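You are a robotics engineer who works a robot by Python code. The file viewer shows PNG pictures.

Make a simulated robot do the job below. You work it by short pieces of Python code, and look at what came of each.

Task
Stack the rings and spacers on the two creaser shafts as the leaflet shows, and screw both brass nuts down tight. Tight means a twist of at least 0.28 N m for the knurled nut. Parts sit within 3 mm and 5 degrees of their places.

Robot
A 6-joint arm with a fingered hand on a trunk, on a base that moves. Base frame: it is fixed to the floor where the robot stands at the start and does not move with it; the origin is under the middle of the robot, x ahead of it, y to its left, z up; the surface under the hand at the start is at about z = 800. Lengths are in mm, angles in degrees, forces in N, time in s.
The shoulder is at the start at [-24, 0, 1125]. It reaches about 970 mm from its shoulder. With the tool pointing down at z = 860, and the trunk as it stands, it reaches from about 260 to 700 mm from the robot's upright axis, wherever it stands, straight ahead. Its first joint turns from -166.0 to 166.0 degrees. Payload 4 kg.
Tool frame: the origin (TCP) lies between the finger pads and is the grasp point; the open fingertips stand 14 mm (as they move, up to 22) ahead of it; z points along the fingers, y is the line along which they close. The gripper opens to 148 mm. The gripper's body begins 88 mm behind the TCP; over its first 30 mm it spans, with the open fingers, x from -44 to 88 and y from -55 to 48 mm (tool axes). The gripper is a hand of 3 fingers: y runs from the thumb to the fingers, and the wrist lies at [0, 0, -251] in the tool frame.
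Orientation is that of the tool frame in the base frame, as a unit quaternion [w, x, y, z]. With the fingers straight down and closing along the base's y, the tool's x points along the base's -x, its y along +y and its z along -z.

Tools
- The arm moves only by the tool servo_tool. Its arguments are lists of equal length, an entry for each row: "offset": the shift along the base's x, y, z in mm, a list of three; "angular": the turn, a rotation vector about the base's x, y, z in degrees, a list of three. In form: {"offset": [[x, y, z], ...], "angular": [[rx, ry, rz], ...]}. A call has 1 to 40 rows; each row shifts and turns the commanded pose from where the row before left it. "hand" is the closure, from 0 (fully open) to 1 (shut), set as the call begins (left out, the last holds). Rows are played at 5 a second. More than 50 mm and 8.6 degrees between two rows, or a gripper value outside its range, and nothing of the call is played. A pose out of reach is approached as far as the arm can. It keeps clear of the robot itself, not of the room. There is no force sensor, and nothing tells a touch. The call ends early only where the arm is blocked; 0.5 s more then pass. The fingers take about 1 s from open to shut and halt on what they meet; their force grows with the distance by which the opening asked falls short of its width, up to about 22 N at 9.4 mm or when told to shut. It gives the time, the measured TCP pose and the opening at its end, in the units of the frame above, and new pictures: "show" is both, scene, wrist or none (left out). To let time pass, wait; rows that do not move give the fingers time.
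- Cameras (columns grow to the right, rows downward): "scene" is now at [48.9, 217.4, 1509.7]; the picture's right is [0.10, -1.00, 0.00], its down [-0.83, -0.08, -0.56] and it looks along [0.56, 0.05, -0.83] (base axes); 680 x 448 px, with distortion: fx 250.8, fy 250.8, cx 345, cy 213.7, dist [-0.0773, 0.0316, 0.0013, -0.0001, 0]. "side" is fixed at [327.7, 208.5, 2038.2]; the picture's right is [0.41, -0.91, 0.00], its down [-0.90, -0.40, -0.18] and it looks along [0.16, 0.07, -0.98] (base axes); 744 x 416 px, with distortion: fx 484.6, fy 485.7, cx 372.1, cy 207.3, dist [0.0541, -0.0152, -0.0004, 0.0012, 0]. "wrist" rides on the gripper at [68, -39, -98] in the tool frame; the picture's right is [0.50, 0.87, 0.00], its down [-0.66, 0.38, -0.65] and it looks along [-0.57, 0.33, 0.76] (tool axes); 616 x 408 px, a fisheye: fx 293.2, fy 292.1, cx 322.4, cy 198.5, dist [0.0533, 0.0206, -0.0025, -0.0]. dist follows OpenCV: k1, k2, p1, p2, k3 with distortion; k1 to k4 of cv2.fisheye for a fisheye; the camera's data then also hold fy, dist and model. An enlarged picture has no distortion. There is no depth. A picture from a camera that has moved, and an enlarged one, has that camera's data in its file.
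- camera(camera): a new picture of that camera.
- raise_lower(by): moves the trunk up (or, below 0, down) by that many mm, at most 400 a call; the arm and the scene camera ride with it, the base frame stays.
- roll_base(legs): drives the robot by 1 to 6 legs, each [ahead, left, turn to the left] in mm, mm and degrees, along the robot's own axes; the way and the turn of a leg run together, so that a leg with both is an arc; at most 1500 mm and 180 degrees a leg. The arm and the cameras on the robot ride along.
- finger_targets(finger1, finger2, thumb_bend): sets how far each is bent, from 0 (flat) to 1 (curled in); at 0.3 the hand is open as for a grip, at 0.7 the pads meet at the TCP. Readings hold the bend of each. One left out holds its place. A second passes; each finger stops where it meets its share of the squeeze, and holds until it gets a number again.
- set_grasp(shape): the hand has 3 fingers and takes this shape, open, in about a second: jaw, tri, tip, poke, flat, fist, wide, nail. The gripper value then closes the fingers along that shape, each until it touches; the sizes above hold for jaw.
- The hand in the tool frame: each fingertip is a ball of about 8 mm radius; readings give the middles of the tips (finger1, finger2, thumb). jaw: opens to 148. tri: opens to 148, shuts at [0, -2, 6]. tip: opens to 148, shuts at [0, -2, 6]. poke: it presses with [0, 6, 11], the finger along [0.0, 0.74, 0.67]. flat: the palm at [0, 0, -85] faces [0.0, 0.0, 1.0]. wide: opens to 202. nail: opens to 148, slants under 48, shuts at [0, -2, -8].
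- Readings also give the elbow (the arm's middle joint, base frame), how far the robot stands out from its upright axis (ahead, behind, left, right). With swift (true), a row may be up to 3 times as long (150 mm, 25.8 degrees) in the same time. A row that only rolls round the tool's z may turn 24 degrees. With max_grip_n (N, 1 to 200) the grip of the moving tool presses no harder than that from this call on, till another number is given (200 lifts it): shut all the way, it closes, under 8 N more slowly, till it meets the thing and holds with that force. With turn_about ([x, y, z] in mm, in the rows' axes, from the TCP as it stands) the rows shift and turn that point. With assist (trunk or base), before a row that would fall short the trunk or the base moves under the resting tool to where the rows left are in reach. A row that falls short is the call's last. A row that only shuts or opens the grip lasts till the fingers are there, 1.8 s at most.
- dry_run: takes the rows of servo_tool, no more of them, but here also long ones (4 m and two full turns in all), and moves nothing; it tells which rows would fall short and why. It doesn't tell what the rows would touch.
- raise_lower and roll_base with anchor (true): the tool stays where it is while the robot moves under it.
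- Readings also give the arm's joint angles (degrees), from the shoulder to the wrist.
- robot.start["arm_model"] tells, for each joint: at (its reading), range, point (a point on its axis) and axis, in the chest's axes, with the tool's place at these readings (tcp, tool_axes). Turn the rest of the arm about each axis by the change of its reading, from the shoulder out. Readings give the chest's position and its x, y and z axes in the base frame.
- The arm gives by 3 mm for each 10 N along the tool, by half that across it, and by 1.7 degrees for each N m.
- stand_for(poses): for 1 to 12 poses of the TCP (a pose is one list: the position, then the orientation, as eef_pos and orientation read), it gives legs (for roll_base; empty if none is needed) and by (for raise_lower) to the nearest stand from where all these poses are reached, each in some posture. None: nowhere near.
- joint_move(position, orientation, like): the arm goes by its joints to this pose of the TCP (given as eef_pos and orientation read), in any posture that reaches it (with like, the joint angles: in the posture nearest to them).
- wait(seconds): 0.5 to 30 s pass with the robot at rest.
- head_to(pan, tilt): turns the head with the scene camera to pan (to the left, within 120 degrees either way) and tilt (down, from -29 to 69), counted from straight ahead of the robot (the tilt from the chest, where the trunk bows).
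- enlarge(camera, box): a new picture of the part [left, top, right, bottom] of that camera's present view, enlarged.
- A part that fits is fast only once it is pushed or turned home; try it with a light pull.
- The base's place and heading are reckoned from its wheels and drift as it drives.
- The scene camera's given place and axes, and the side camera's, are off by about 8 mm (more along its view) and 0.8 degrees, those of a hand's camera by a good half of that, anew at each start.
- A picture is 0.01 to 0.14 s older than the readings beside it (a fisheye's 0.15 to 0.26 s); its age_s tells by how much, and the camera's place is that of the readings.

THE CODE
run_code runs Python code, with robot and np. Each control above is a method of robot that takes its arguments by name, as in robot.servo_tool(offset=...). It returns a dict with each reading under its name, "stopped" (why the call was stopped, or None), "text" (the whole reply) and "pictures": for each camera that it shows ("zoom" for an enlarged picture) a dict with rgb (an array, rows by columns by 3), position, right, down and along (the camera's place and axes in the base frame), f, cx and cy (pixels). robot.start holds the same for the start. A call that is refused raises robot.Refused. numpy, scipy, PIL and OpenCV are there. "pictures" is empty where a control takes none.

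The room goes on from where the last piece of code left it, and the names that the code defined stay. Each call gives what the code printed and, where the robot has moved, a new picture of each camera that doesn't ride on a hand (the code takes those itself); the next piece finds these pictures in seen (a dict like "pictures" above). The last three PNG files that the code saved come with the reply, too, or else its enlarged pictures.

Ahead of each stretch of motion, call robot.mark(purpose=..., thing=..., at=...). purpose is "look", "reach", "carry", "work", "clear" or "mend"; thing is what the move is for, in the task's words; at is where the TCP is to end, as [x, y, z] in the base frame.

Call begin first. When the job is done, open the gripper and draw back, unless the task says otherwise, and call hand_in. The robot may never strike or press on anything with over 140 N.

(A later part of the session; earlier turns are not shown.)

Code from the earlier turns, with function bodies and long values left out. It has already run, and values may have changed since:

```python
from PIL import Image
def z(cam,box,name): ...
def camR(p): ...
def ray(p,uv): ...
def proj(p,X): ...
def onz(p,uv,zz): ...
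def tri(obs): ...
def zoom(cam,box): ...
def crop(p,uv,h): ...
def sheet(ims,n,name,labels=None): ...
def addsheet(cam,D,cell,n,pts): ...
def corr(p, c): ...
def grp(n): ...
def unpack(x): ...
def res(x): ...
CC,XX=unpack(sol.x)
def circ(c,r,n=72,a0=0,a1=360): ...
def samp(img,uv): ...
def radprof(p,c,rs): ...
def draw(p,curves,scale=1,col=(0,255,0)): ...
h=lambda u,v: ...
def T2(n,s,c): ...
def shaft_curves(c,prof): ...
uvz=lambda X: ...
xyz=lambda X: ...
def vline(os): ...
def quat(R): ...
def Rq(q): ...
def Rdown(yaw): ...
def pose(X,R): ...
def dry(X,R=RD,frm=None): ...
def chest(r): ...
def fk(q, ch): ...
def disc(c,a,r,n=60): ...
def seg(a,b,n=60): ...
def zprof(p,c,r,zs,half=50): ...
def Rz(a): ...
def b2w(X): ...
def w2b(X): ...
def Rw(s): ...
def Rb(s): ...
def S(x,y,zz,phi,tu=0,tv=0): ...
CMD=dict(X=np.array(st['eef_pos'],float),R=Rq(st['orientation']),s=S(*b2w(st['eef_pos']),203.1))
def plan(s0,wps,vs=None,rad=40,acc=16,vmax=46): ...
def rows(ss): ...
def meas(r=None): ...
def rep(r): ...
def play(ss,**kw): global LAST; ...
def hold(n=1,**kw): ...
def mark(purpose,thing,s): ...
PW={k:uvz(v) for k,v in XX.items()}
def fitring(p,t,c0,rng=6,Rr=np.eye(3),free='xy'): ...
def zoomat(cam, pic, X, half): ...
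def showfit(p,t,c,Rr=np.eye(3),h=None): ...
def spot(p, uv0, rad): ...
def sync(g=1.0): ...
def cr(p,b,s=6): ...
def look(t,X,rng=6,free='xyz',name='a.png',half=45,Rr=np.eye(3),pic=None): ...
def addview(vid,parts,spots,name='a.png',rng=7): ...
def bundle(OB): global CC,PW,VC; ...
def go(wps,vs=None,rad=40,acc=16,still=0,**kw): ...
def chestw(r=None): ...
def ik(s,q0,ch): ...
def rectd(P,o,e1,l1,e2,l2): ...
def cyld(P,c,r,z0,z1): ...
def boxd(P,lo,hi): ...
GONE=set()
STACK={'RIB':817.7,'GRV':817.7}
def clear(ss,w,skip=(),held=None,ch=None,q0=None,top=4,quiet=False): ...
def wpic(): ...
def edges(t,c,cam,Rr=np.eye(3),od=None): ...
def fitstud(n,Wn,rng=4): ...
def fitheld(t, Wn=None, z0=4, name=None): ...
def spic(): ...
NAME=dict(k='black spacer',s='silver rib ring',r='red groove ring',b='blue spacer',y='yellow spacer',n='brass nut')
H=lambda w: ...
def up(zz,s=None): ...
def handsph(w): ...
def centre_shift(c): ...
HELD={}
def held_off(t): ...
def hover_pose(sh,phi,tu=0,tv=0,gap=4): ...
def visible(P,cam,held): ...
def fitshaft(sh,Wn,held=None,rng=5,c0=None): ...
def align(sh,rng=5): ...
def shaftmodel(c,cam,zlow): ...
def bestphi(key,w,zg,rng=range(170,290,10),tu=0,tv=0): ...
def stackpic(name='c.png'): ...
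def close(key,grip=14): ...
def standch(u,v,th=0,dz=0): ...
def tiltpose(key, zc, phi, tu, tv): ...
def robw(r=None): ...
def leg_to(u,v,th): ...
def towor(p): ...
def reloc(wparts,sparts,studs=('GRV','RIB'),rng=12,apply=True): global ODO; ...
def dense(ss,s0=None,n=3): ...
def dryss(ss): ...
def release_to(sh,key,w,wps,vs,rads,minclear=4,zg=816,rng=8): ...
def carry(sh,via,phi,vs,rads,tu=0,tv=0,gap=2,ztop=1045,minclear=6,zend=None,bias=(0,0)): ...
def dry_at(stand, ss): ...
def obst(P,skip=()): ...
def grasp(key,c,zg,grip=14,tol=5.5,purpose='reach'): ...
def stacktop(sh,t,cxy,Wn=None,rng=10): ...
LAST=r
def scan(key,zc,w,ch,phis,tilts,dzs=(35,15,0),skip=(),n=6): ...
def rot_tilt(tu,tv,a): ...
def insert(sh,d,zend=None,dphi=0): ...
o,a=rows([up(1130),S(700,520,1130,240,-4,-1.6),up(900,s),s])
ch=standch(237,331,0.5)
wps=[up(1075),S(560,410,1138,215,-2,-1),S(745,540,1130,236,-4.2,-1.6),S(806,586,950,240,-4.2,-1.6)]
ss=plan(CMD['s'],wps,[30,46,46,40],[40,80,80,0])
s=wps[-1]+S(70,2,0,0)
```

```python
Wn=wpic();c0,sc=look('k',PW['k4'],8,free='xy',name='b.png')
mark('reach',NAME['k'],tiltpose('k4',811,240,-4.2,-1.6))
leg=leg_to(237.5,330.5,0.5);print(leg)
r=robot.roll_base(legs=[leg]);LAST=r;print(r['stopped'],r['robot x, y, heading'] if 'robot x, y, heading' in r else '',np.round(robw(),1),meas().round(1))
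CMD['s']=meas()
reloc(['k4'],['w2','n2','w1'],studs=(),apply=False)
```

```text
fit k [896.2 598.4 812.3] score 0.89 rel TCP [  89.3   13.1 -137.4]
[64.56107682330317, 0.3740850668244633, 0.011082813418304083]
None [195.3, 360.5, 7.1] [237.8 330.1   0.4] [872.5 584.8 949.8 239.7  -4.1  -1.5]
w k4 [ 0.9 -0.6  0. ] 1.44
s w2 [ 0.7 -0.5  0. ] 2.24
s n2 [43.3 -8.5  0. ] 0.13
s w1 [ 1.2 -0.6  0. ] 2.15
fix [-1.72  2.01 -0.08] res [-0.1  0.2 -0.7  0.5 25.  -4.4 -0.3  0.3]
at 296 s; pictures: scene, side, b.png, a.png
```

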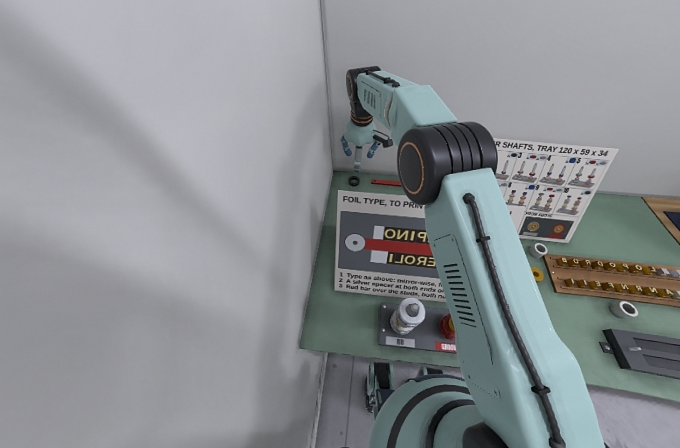

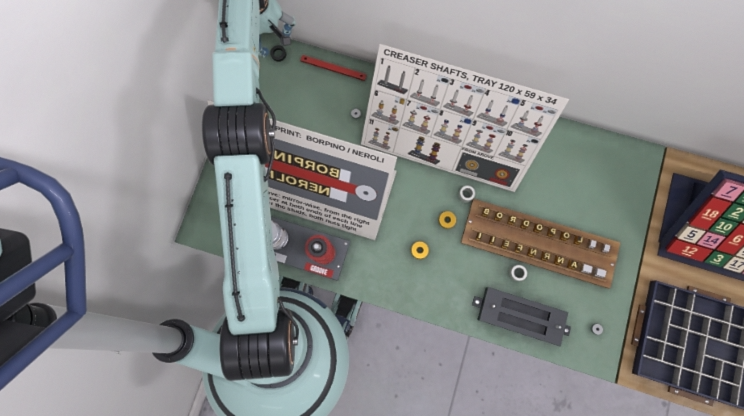

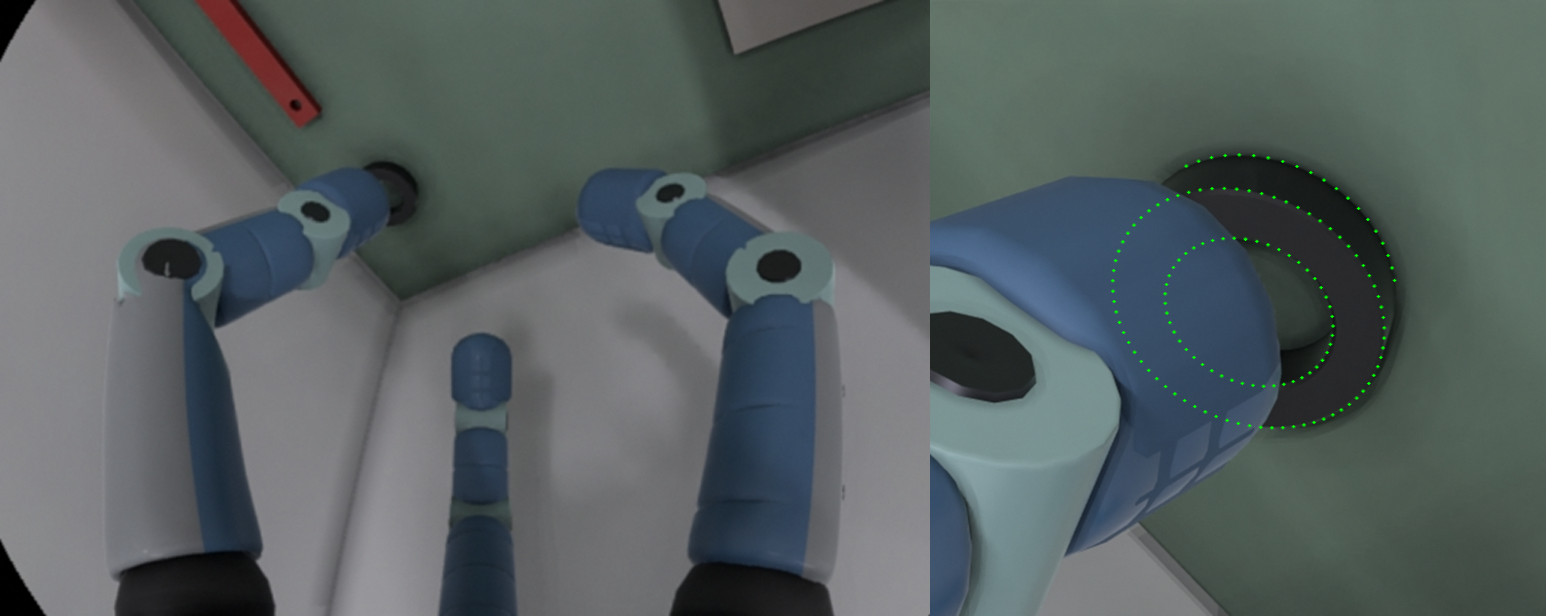

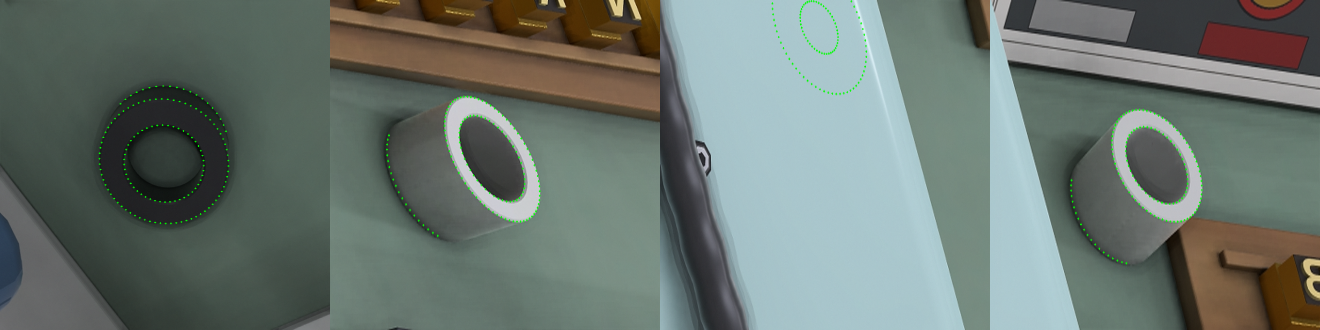

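```python
CMD['X']=np.array(LAST['eef_pos'],float);CMD['R']=Rq(LAST['orientation']);CMD['s']=meas()
PW['k4']=np.array([897.2,598.8,812.3])
for t in (2,2.4,2.8,3.2,3.6,4):
    tu,tv=-t*np.cos(np.radians(15)),-t*np.sin(np.radians(15))
    s=tiltpose('k4',810.3,240,tu,tv);print(t,s.round(1),dryss(np.array([up(900,s),up(846,s),s]))[:90],'|',dryss(np.array([up(900,s),up(846,s),s+S(2,1,0,0)]))[:70])
    clear([up(846,s),s],56,skip=['k4'],top=3)
```

```text
2 [898.2 598.9 815.8 240.   -1.9  -0.5] would fall short: row 1, 2, 3 (row 1: the arm is stretched; short by 9.0 mm and 0.0 degree | would fall short: row 1, 2, 3 (row 1: the arm is stretched; short by 9
clear [('wallB', (10.0, 'body')), ('foil', (13.0, 'fore')), ('bar', (13.0, 'f270'))] ikerr 16.7 qend [-21.  79.   0.  17.  -3.  75. -98.] elbow range 16.0 17.0
2.4 [898.2 598.9 815.8 240.   -2.3  -0.6] would fall short: row 1, 2, 3 (row 1: the arm is stretched; short by 7.0 mm and 0.0 degree | would fall short: row 1, 2, 3 (row 1: the arm is stretched; short by 7
clear [('foil', (-27.0, 'fore')), ('wallB', (10.0, 'body')), ('bar', (13.0, 'f270'))] ikerr 5.3 qend [-21.  87.   0.   2.  -3.  83. -98.] elbow range 2.0 2.0
2.8 [898.1 598.8 815.9 240.   -2.7  -0.7] would fall short: row 1, 3 (row 1: the arm is stretched; short by 4.0 mm and 0.0 degrees;  | would fall short: row 1, 3 (row 1: the arm is stretched; short by 4.0 
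clear [('foil', (6.0, 'fore')), ('wallB', (11.0, 'body')), ('bar', (13.0, 'f270'))] ikerr 2.2 qend [-21.  76.   0.  25.  -3.  69. -98.] elbow range 6.0 25.0
3.2 [898.1 598.8 815.9 240.   -3.1  -0.8] every row is in reach | would fall short: row 3 (row 3: the arm is stretched; short by 21.0 mm
clear [('wallB', (12.0, 'body')), ('bar', (13.0, 'f270')), ('foil', (14.0, 'fore'))] ikerr 1.5 qend [-21.  79.   0.  18.  -3.  73. -98.] elbow range 16.0 18.0
3.6 [898.1 598.8 815.9 240.   -3.5  -0.9] every row is in reach | every row is in reach
clear [('foil', (10.0, 'fore')), ('wallB', (13.0, 'body')), ('bar', (13.0, 'f270'))] ikerr 0.2 qend [-21.  80.   0.  16.  -3.  73. -98.] elbow range 16.0 21.0
4 [898.  598.8 815.9 240.   -3.9  -1. ] every row is in reach | every row is in reach
clear [('wallB', (13.0, 'body')), ('bar', (13.0, 'f270')), ('wallL', (19.0, 'f150'))] ikerr 0.2 qend [-21.  78.   0.  21.  -3.  71. -98.] elbow range 21.0 24.0
at 296 s; pictures: scene, side
```

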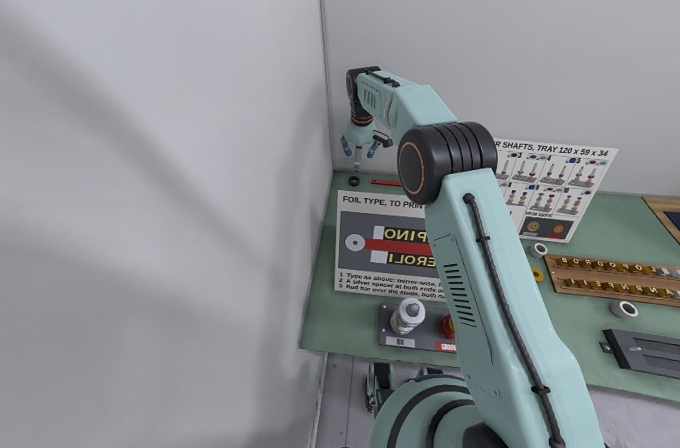

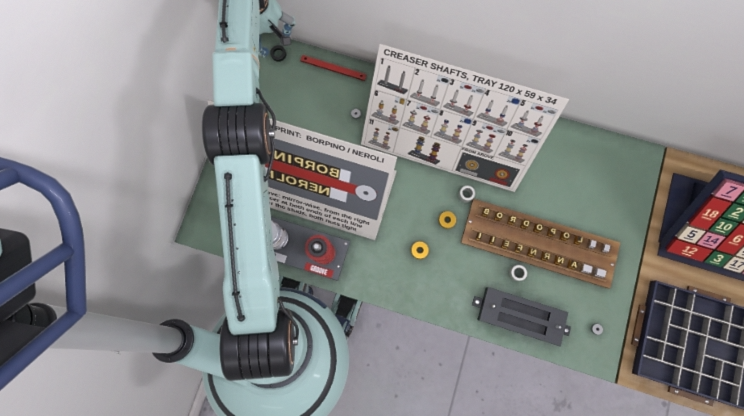

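```python
a=robot.enlarge(camera='side',box=[190,270,400,416])['pictures']['zoom']['rgb']
b=robot.enlarge(camera='scene',box=[330,330,520,448])['pictures']['zoom']['rgb']
st=robot.start['pictures'];print(st.keys())
sheet([a,b,st['side']['rgb'],st['scene']['rgb']]+([st['wrist']['rgb']] if 'wrist' in st else []),2,'a.png')
import glob,os;print(sorted(glob.glob('*.png')));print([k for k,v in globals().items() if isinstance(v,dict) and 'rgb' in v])
```

```text
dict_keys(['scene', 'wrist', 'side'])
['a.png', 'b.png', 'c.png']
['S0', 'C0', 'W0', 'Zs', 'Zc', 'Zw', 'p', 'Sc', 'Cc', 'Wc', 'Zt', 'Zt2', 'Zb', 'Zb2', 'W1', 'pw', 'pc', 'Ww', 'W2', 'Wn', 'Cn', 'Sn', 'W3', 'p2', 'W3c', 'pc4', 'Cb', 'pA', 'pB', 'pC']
at 296 s; pictures: a.png
```

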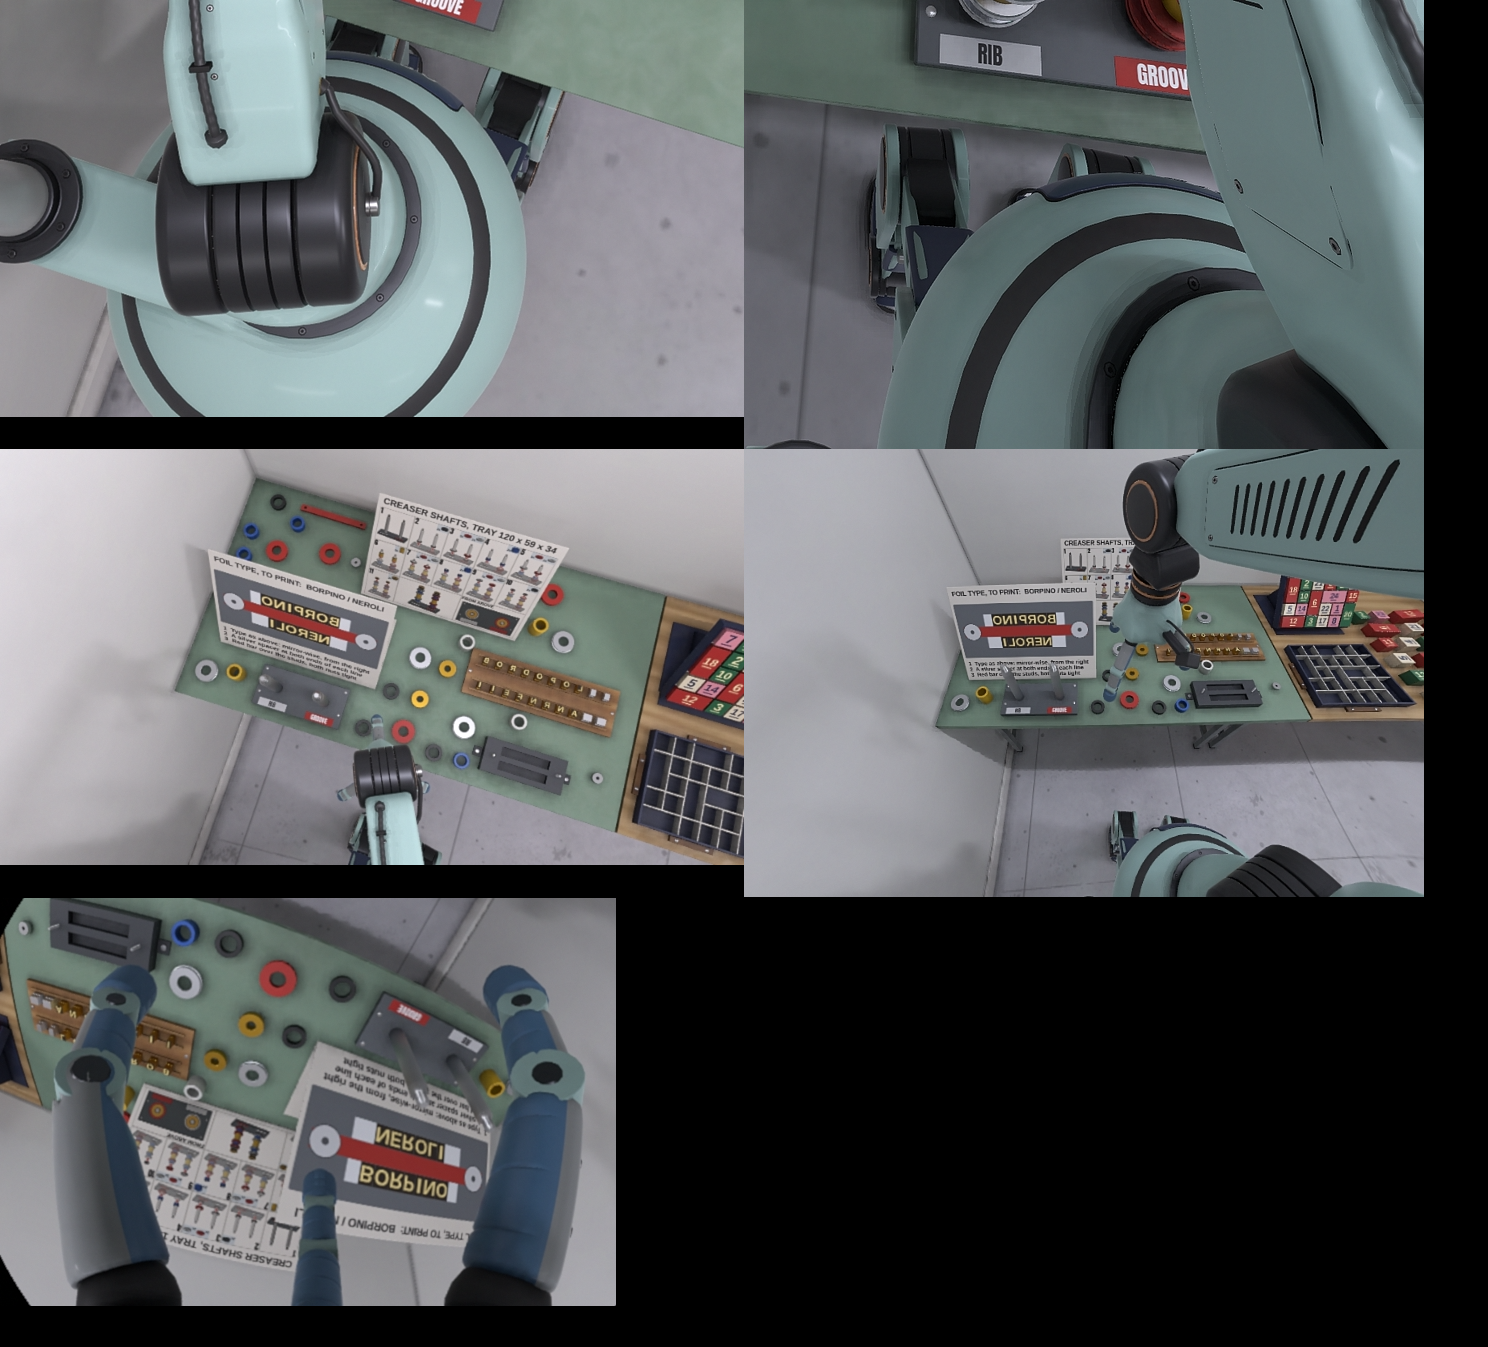

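```python
tu,tv=-4.2,-0.9
sg=tiltpose('k4',811.3,240,tu,tv);print(sg.round(1))
wps=[up(880,sg)+S(-3,-2,0,0),up(843,sg)]
ss=plan(CMD['s'],wps,[30,16],[25,0]);o,e,q=clear(list(dense(ss))+[sg],54,skip=['k4'],top=5);dr=dryss(np.vstack([ss,sg]));print(dr)
assert dr.startswith('every') and o[0][1][0]>8
mark('reach',NAME['k'],sg);play(list(ss)+[ss[-1]]*2,hand=H(54))
c,sc=look('k',PW['k4']+[0,0,.5],8,free='xy')
```

```text
[898.  598.8 816.9 240.   -4.2  -0.9]
clear [('wallB', (14.0, 'f270')), ('bar', (14.0, 'f270')), ('wallL', (19.0, 'f150')), ('foil', (25.0, 'fore')), ('RIB', (83.0, 'upper'))] ikerr 0.2 qend [-21.  77.   0.  23.  -4.  69. -97.] elbow range 23.0 45.0
every row is in reach
t 297.5 stop None | at [896.7 597.7 843.4 239.7  -3.9  -1. ] err [-1.3 -1.1  0.4 -0.3  0.3 -0.1] w 54.4 q [-21.2, 73.1, 0.0, 25.8, -3.4, 70.0, -97.4] chest [140.0, 353.5, 1128.9]
fit k [898.2 599.2 812.8] score 1.54 rel TCP [  1.5   1.5 -30.6]
at 298 s; pictures: scene, side, a.png
```

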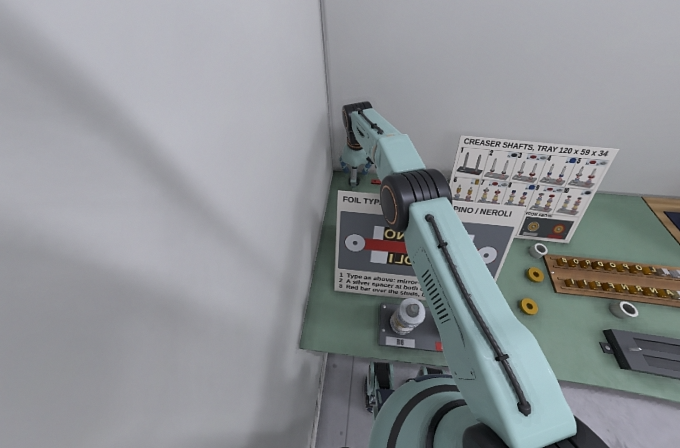

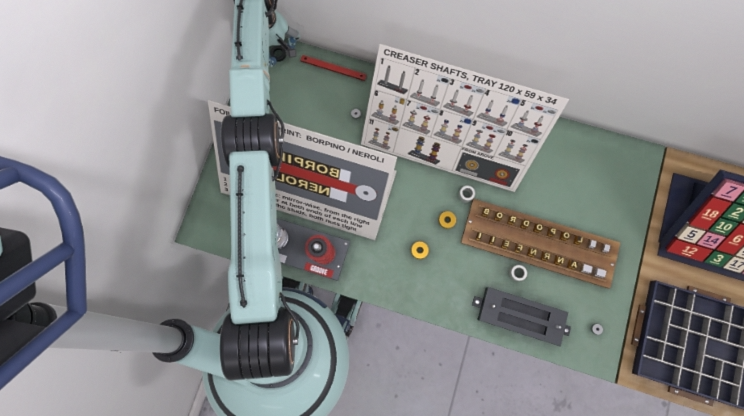

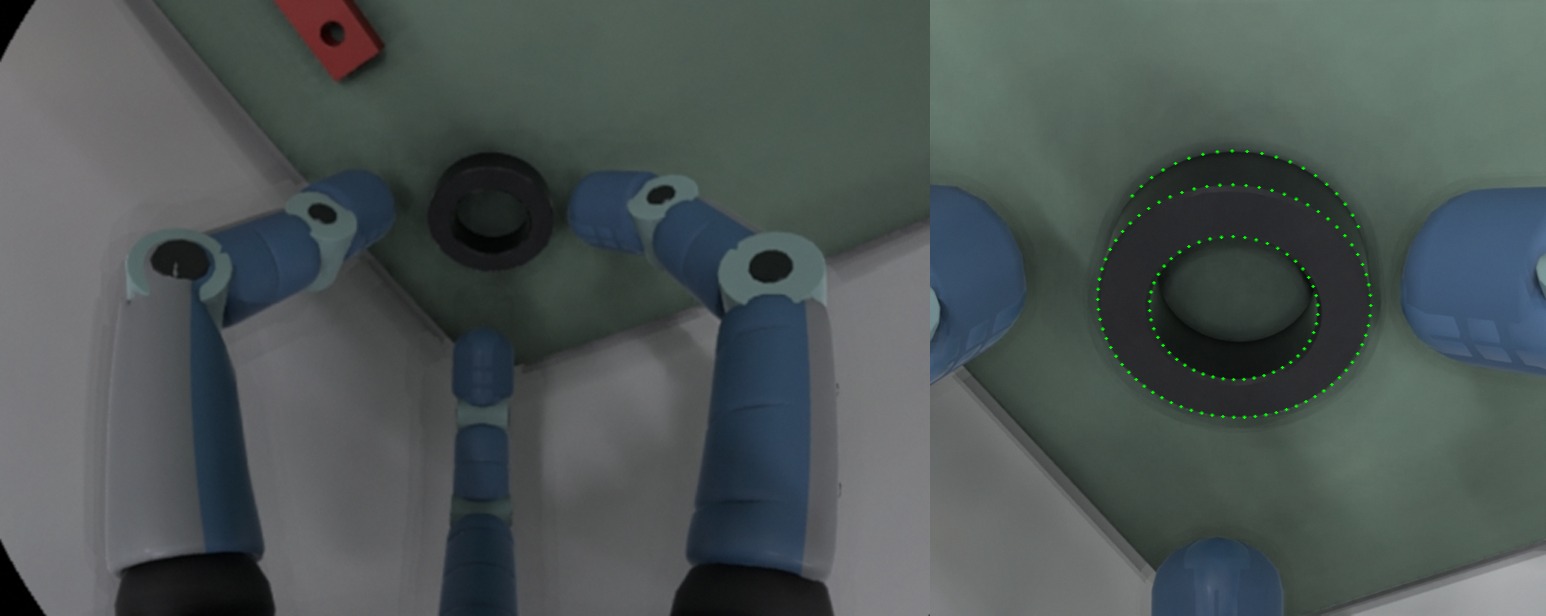

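```python
d=centre_shift(c);print(d)
s=CMD['s'].copy();s[:2]+=d*np.array([.35,.7]);s[2]=816.4
ss=plan(CMD['s'],[up(831,s),s],[12,6],5,8);o,e,q=clear(list(ss),54,skip=['k4'],top=5);dr=dryss(ss);print(dr)
assert dr.startswith('every') and o[0][1][0]>8
mark('reach',NAME['k'],s);r=play(ss);print(r['fingertips'])
c2,sc=look('k',np.r_[c[:2],812.8],6,free='xyz');print(centre_shift(c2))
m=meas();print('tips z',[(m[:3]+Rw(m)@np.array(t)).round(1) for t in r['fingertips']])
```

```text
[2.66 1.57]
clear [('wallB', (13.0, 'f270')), ('bar', (15.0, 'f270')), ('wallL', (18.0, 'f150')), ('foil', (19.0, 'fore')), ('RIB', (77.0, 'upper'))] ikerr 0.2 qend [-21.  78.   0.  20.  -4.  71. -98.] elbow range 20.0 24.0
every row is in reach
t 298.6 stop None | at [897.3 598.6 816.8 239.7  -3.9  -1. ] err [-1.6 -1.4  0.4 -0.3  0.3 -0.1] w 54.4 q [-21.1, 77.9, 0.0, 20.0, -3.4, 71.0, -97.5] chest [140.1, 353.5, 1128.9]
[[30.3, 17.8, 6.3], [-29.3, 18.2, 5.7], [0.2, -35.2, 5.7]]
fit k [898.1 599.6 808.1] score 1.6 rel TCP [ 0.8  1.  -8.7]
[1.97 1.13]
tips z [array([862.7, 599.2, 808.1]), array([914.1, 629. , 812.8]), array([914.9, 568. , 811.7])]
at 299 s; pictures: scene, side, a.png
```

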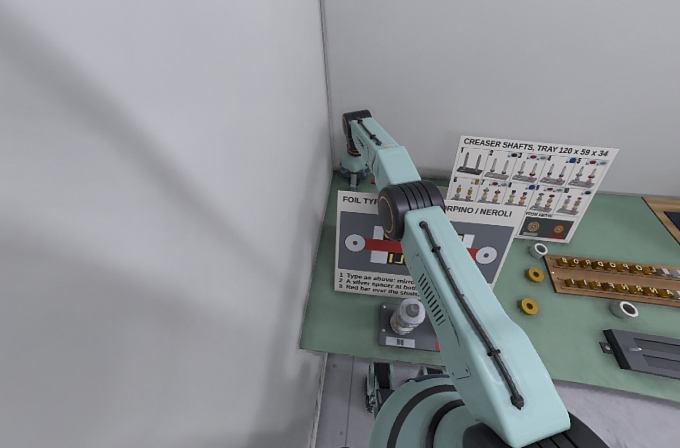

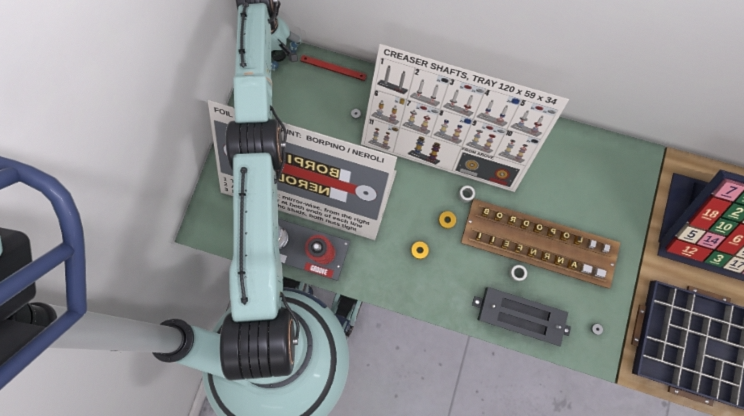

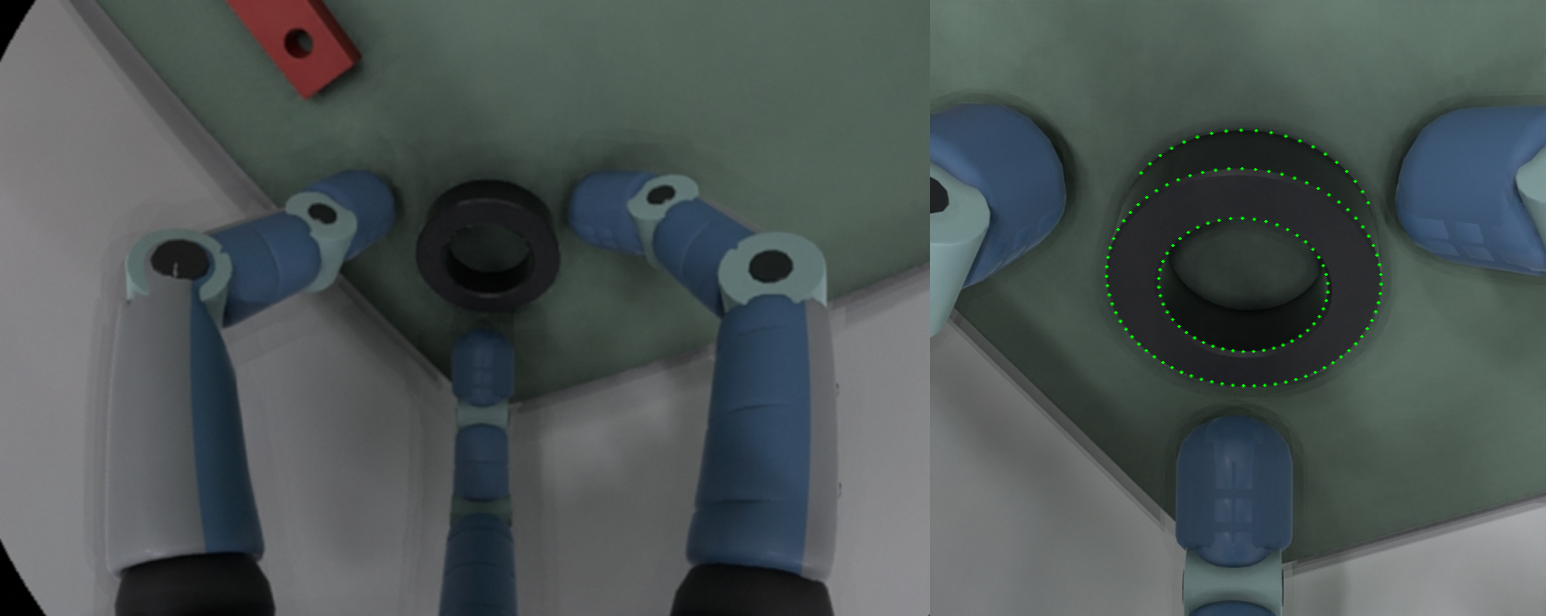

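```python
r=robot.wait(seconds=0.5);LAST=r;rep(r)
c2,sc=look('k',np.r_[c[:2],811.8],6,free='xyz');print(centre_shift(c2))
sheet([zoomat('scene',spic(),[639,500,1066],140)['rgb'],zoomat('side',robot.camera(camera='side')['pictures']['side'],w2b([639,500,1066]),140)['rgb']],2,'b.png') if False else Image.fromarray(zoomat('scene',spic(),[639,500,1066],160)['rgb']).save('b.png')
```

```text
t 299.1 stop None | at [897.4 598.5 816.9 239.7  -3.9  -1. ] err [-1.5 -1.4  0.5 -0.3  0.3 -0.1] w 54.4 q [-21.1, 77.9, 0.0, 20.1, -3.4, 70.9, -97.5] chest [140.1, 353.5, 1128.9]
fit k [898.1 600.4 811.6] score 1.54 rel TCP [ 0.6  1.8 -5.3]
[1.84 1.94]
at 299 s; pictures: scene, side, a.png, b.png
```

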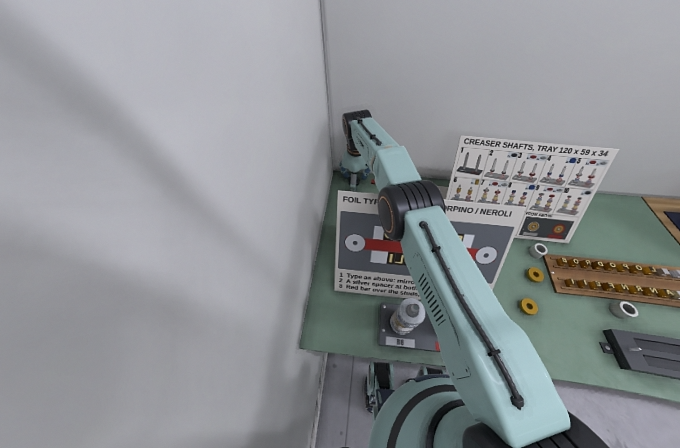

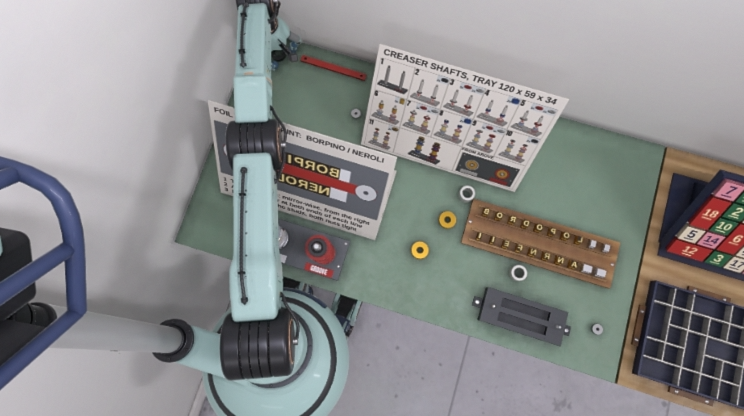

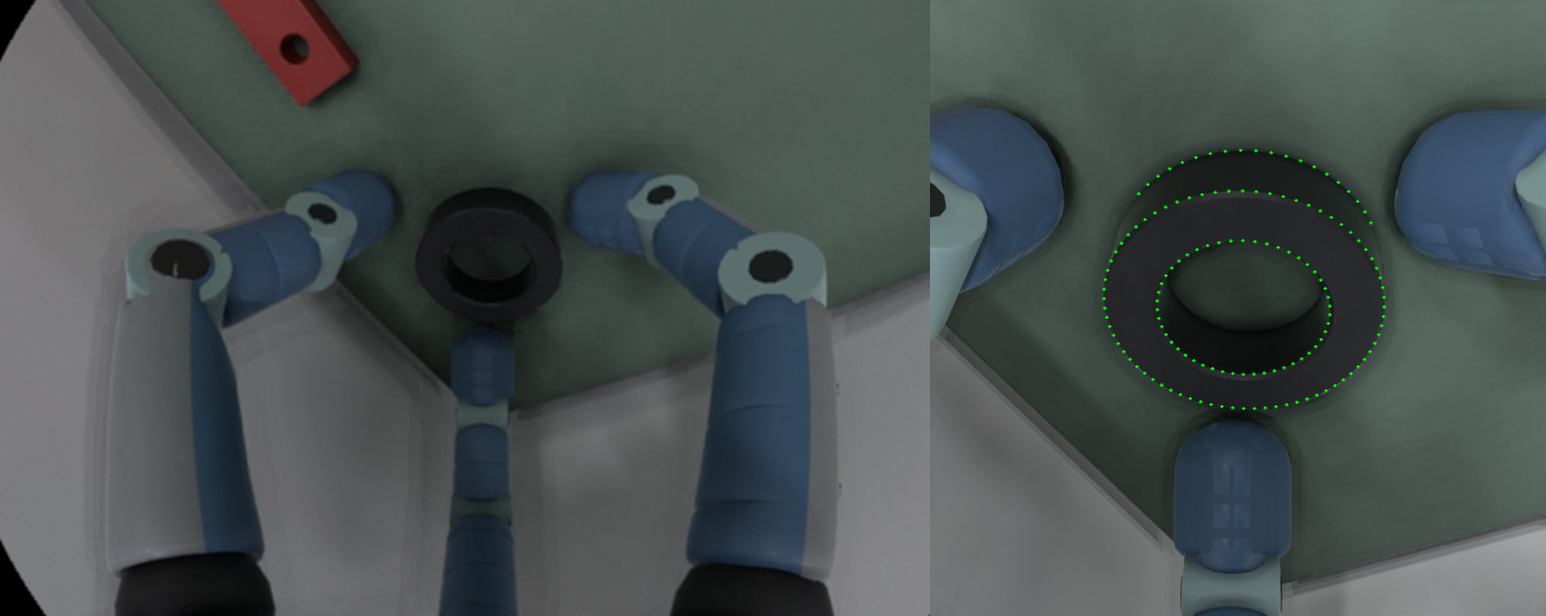

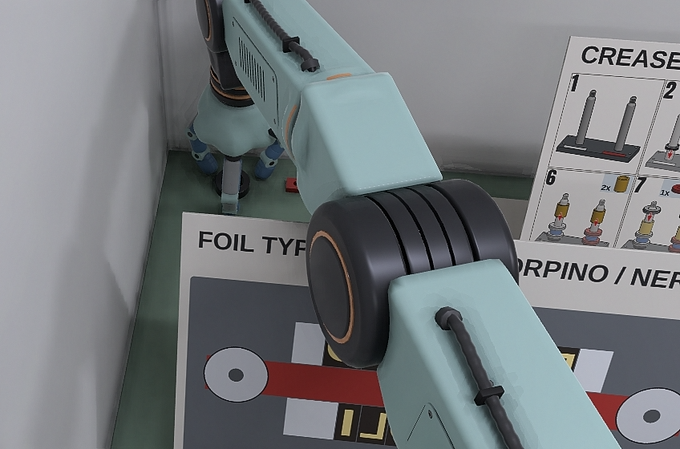

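```python
s=CMD['s'].copy();s[2]-=0.4
r=play([s]*5,hand=1.0,max_grip_n=14);print(r['fingertips']);GONE.add('k4')
m=meas();print('tips z',[(m[:3]+Rw(m)@np.array(t)).round(1) for t in r['fingertips']])
HELD['z']=float(meas()[2]-PW['k4'][2]);c_,Rr,im=held_off('k');Image.fromarray(im).save('b.png');print(HELD)
```

```text
t 301.1 stop None | at [899.7 599.  815.8 239.7  -3.9  -1. ] err [ 0.8 -0.9 -0.2 -0.3  0.3 -0.1] w 36.6 q [-21.2, 78.3, 0.0, 19.3, -3.4, 71.3, -97.5] chest [140.0, 353.5, 1128.9]
[[23.0, 12.9, 5.6], [-23.0, 13.3, 6.5], [-0.3, -23.7, 5.8]]
tips z [array([873.8, 598.9, 808.4]), array([913.5, 622. , 810.6]), array([912.1, 578.6, 810.5])]
held k rel TCP (world axes) [-2.2  0.1 -2.8] tool axes [2.  1.2 2.6] lean u,v [-0.4 -0.3] score 1.42
{'off': array([2.04, 1.18, 2.62]), 't': 'k', 'z': 3.5}
at 301 s; pictures: scene, side, b.png
```

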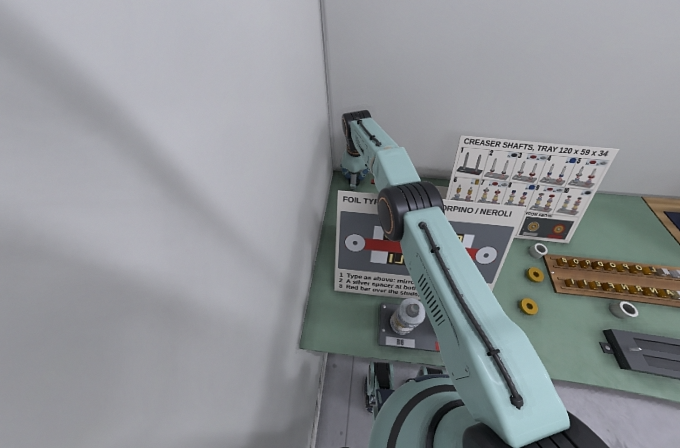

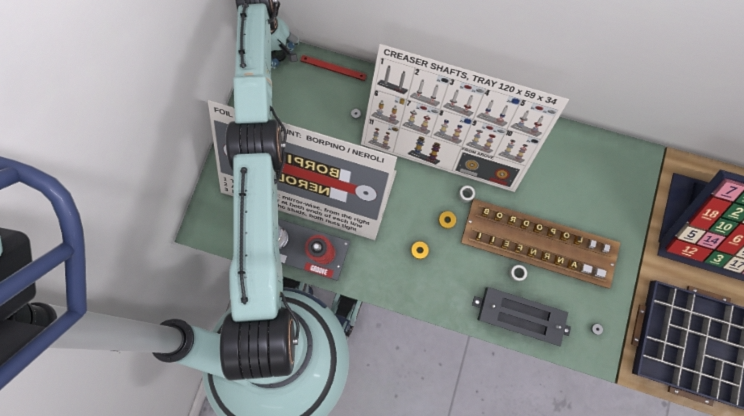

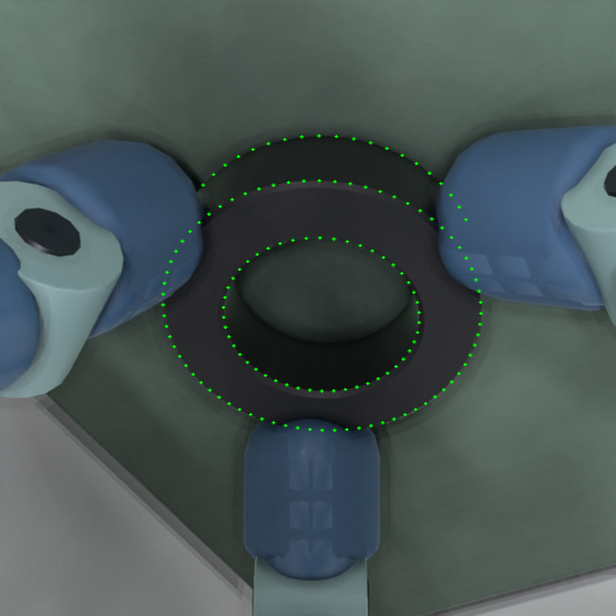

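```python
tu,tv=CMD['s'][4:]
wps=[up(850)+S(-3,-1,0,0),S(862,582,965,240,tu,tv),S(765,540,1132,235,tu,tv),S(600,470,1132,225,*rot_tilt(tu,tv,-15))]
wps[2][4:]=rot_tilt(tu,tv,-5)
ss=plan(CMD['s'],wps,[14,40,46,46],[20,60,80,0]);o,e,q=clear(dense(ss)[3:],40,held='k',top=5);dr=dryss(ss);print(dr)
assert dr.startswith('every') and o[0][1][0]>8
mark('carry',NAME['k'],S(415.6,430.8,978,0));r=play(ss);print(r['fingertips'])
assert 32<r['gripper_width']<41
leg=leg_to(140,330,0.5);print(leg)
r=robot.roll_base(legs=[leg]);LAST=r;print(r['stopped'],np.round(robw(),1),meas().round(1),r['gripper_width'])
CMD['s']=meas()
reloc([],['w2','n2','n1','w1'],studs=('RIB',),rng=8,apply=False)
c_,Rr,im=held_off('k');Image.fromarray(wpic()['rgb']).save('b.png')
```

```text
clear [('wallB', (15.0, 'body')), ('wallL', (23.0, 'f150')), ('bar', (28.0, 'f270')), ('foil', (38.0, 'fore')), ('RIB', (90.0, 'upper'))] ikerr 0.3 qend [-23.  -3.   0. 111.  -5.  61. -80.] elbow range 25.0 111.0
every row is in reach
t 305.1 stop None | at [ 602.4  471.7 1130.9  225.1   -4.1    0.2] err [ 2.4  1.7 -1.1  0.1  0.1 -0.1] w 36.7 q [-22.6, -2.1, 0.0, 110.5, -5.4, 60.9, -79.9] chest [140.2, 353.6, 1128.9]
[[23.0, 12.9, 5.6], [-22.2, 13.7, 6.0], [0.1, -24.4, 5.4]]
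[-98.04605544192414, 0.6966449810950283, 0.11108281341830462]
None [142.6 329.8   0.6] [ 501.2  472.4 1130.6  225.2   -4.2    0.3] 36.5
w RIB [-1.7 -1.3  0. ] 0.73
s w2 [ 0.5 -1.   0. ] 2.29
s n2 [ 0.8 -0.8  0. ] 1.96
s n1 [ 0.8 -1.1  0. ] 1.93
s w1 [ 0.9 -1.2  0. ] 2.13
fix [-0.4   3.37 -0.26] res [-0.2  0.2 -0.4 -0.   0.4  0.2  0.3 -0.2  0.3 -0.6]
held k rel TCP (world axes) [ 0.4 -1.3 -3.5] tool axes [ 0.2 -1.2  3.5] lean u,v [-1.1 -0.1] score 1.93
at 307 s; pictures: scene, side, a.png, b.png
```

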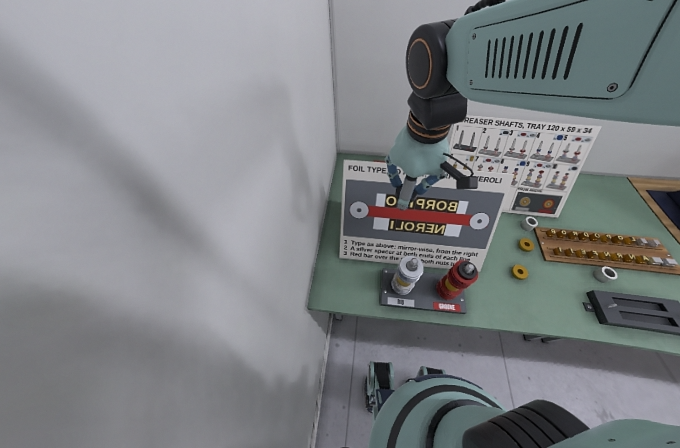

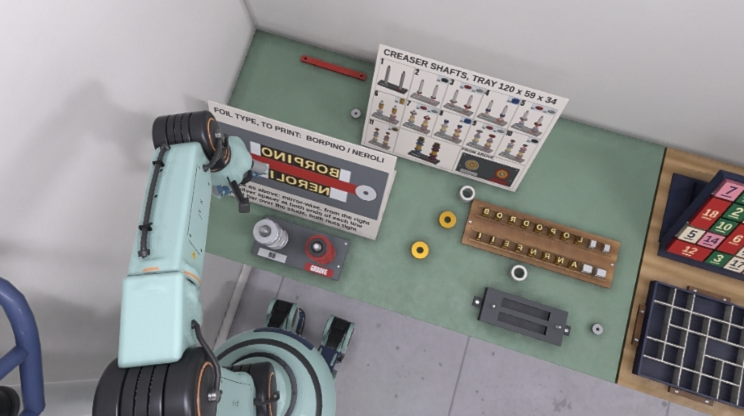

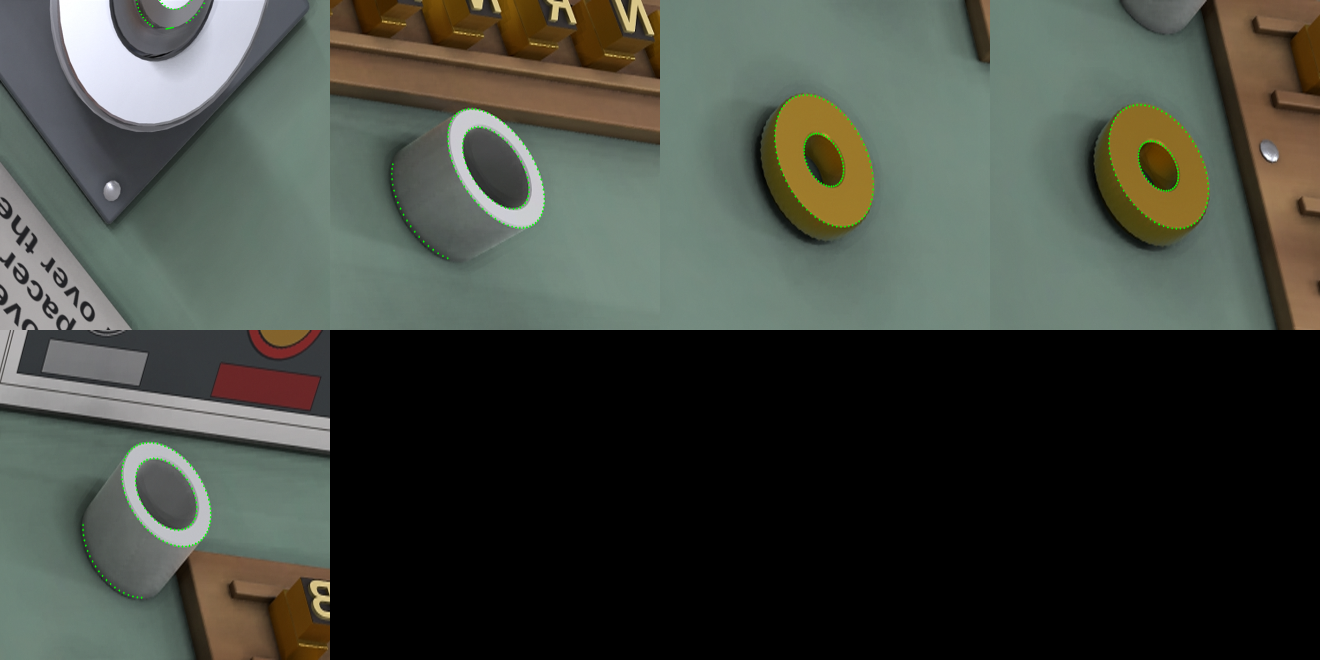

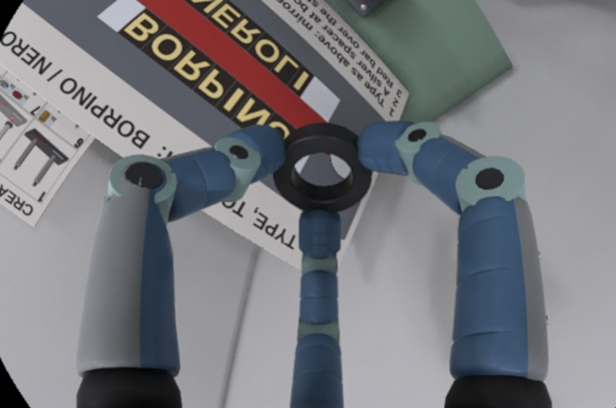

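```python
CMD['X']=np.array(LAST['eef_pos'],float);CMD['R']=Rq(LAST['orientation']);CMD['s']=meas()
Cn=spic();pc=corr(zoomat('scene',Cn,[415.8,306,960],55),CC['scene'])
ck,sck=fitring(pc,'k',np.array([416,305.5,974.7]),5,np.eye(3),'xyz');print('GRV black',ck.round(1),sck)
cr,scr=fitring(pc,'r',np.array([416,305.5,963.2]),5,np.eye(3),'xyz');print('GRV red',cr.round(1),scr)
Image.fromarray(showfit(pc,'k',ck,np.eye(3))).save('c.png')
tu,tv=rot_tilt(-3.3,0.3,-25)
d,ok=carry('RIB',[],200,[],[],tu,tv,gap=3,ztop=1060,bias=(-0.5,-1.5),zend=979);print(d)
```

```text
GRV black [416.6 305.2 974.7] 1.7116576065512803
GRV red [414.9 307.6 967.6] 1.5421216761286365
clear [('RIB', (51.0, 'held')), ('GRV', (99.0, 'f270')), ('foil', (124.0, 'f150')), ('wallL', (167.0, 'f150'))] ikerr 0.2 qend [-22.  -9.   0. 131.  -7.  49. -56.] elbow range 114.0 131.0
clear [('GRV', (44.0, 'f270')), ('foil', (109.0, 'f150')), ('plate', (145.0, 'tip30')), ('foilbase', (167.0, 'tip150'))] ikerr 0.0 qend [-21.   0.   0. 138. -10.  33. -51.] elbow range 136.0 138.0
t 308.6 stop None | at [ 415.8  428.6 1009.3  200.1   -2.8    1.7] err [ 0.4 -2.  -1.   0.1  0.1  0. ] w 36.5 q [-21.1, -4.2, 0.0, 136.5, -8.5, 38.9, -52.2] chest [40.2, 341.1, 1129.6]
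held k rel TCP (world axes) [-0.9  1.6 -3.8] tool axes [1.4 1.5 3.7] lean u,v [-0.1  0.3] score 1.82
stud [416.4 430.  993. ] 0.95 stud-ring [ 1.6 -0.1 -7.1]
ok True
[ 1.59 -0.12]
at 309 s; pictures: scene, side, c.png, a.png
```

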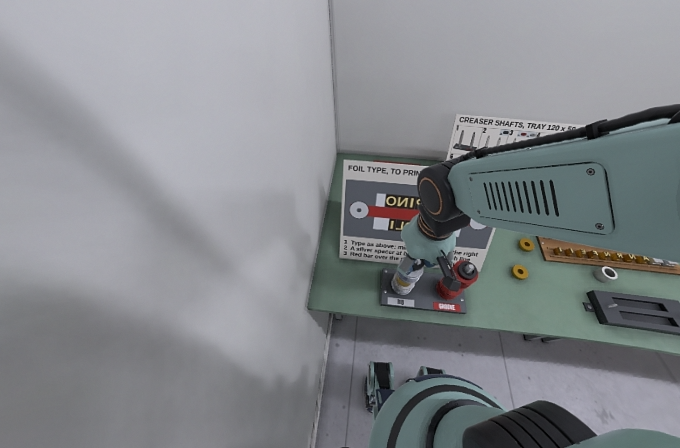

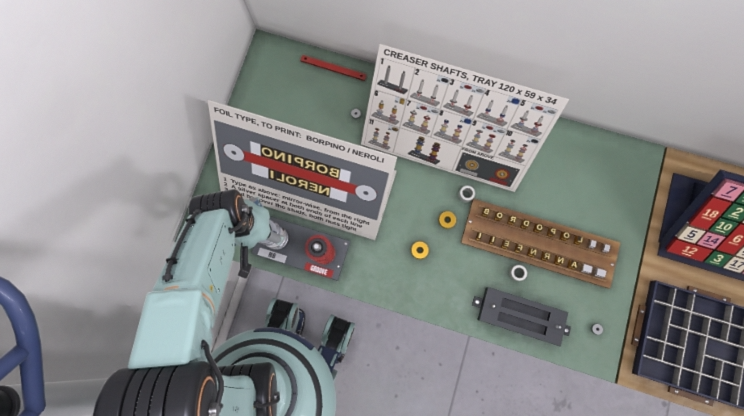

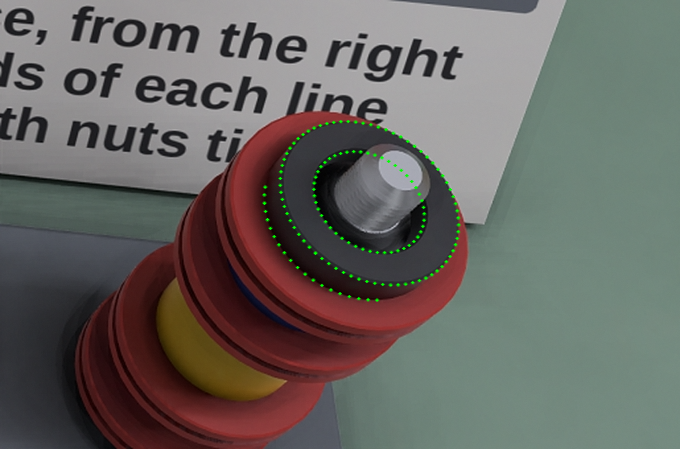

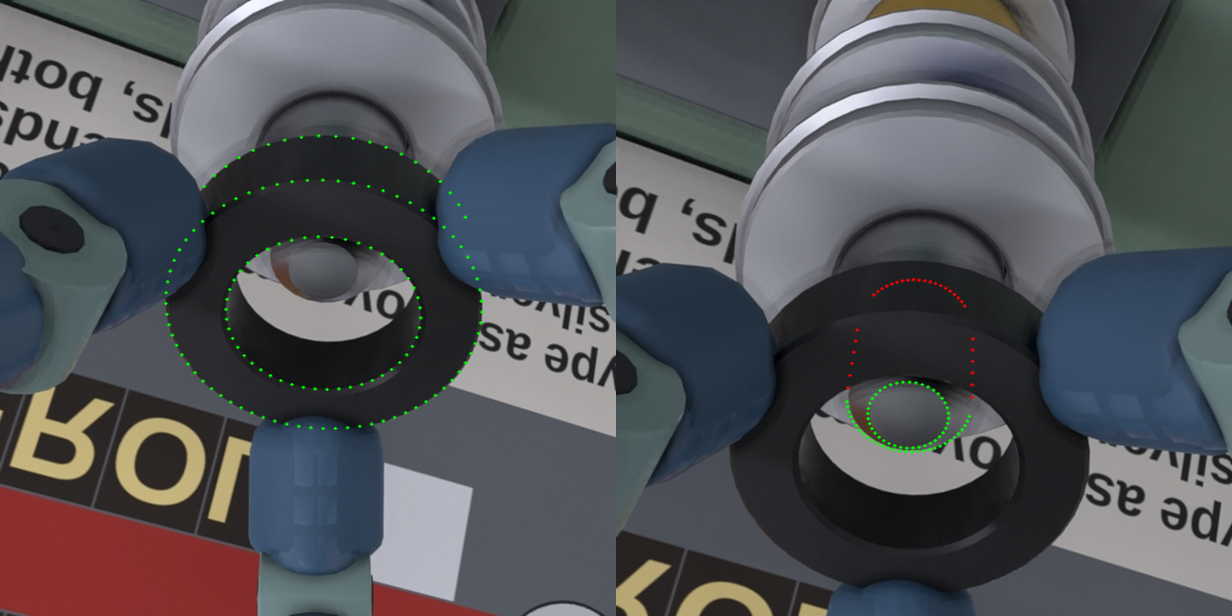

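```python
insert('RIB',d*0.9,zend=979.8)
c_,Rr,im=held_off('k');print(c_)
```

```text
t 309.9 stop None | at [416.3 429.1 980.4 200.2  -2.8   1.8] err [-0.4 -1.3  0.6  0.2  0.1  0.1] w 36.5 q [-20.9, -0.1, 0.0, 138.2, -9.7, 33.2, -51.0] chest [41.9, 340.6, 1129.0]
[[23.0, 12.9, 5.6], [-22.2, 13.7, 6.0], [-0.5, -24.5, 6.5]]
held k rel TCP (world axes) [ 0.6  0.6 -4. ] tool axes [-0.3  0.7  4. ] lean u,v [-0.4  1.1] score 1.56
[416.96 429.67 976.39]
at 310 s; pictures: scene, side, b.png
```

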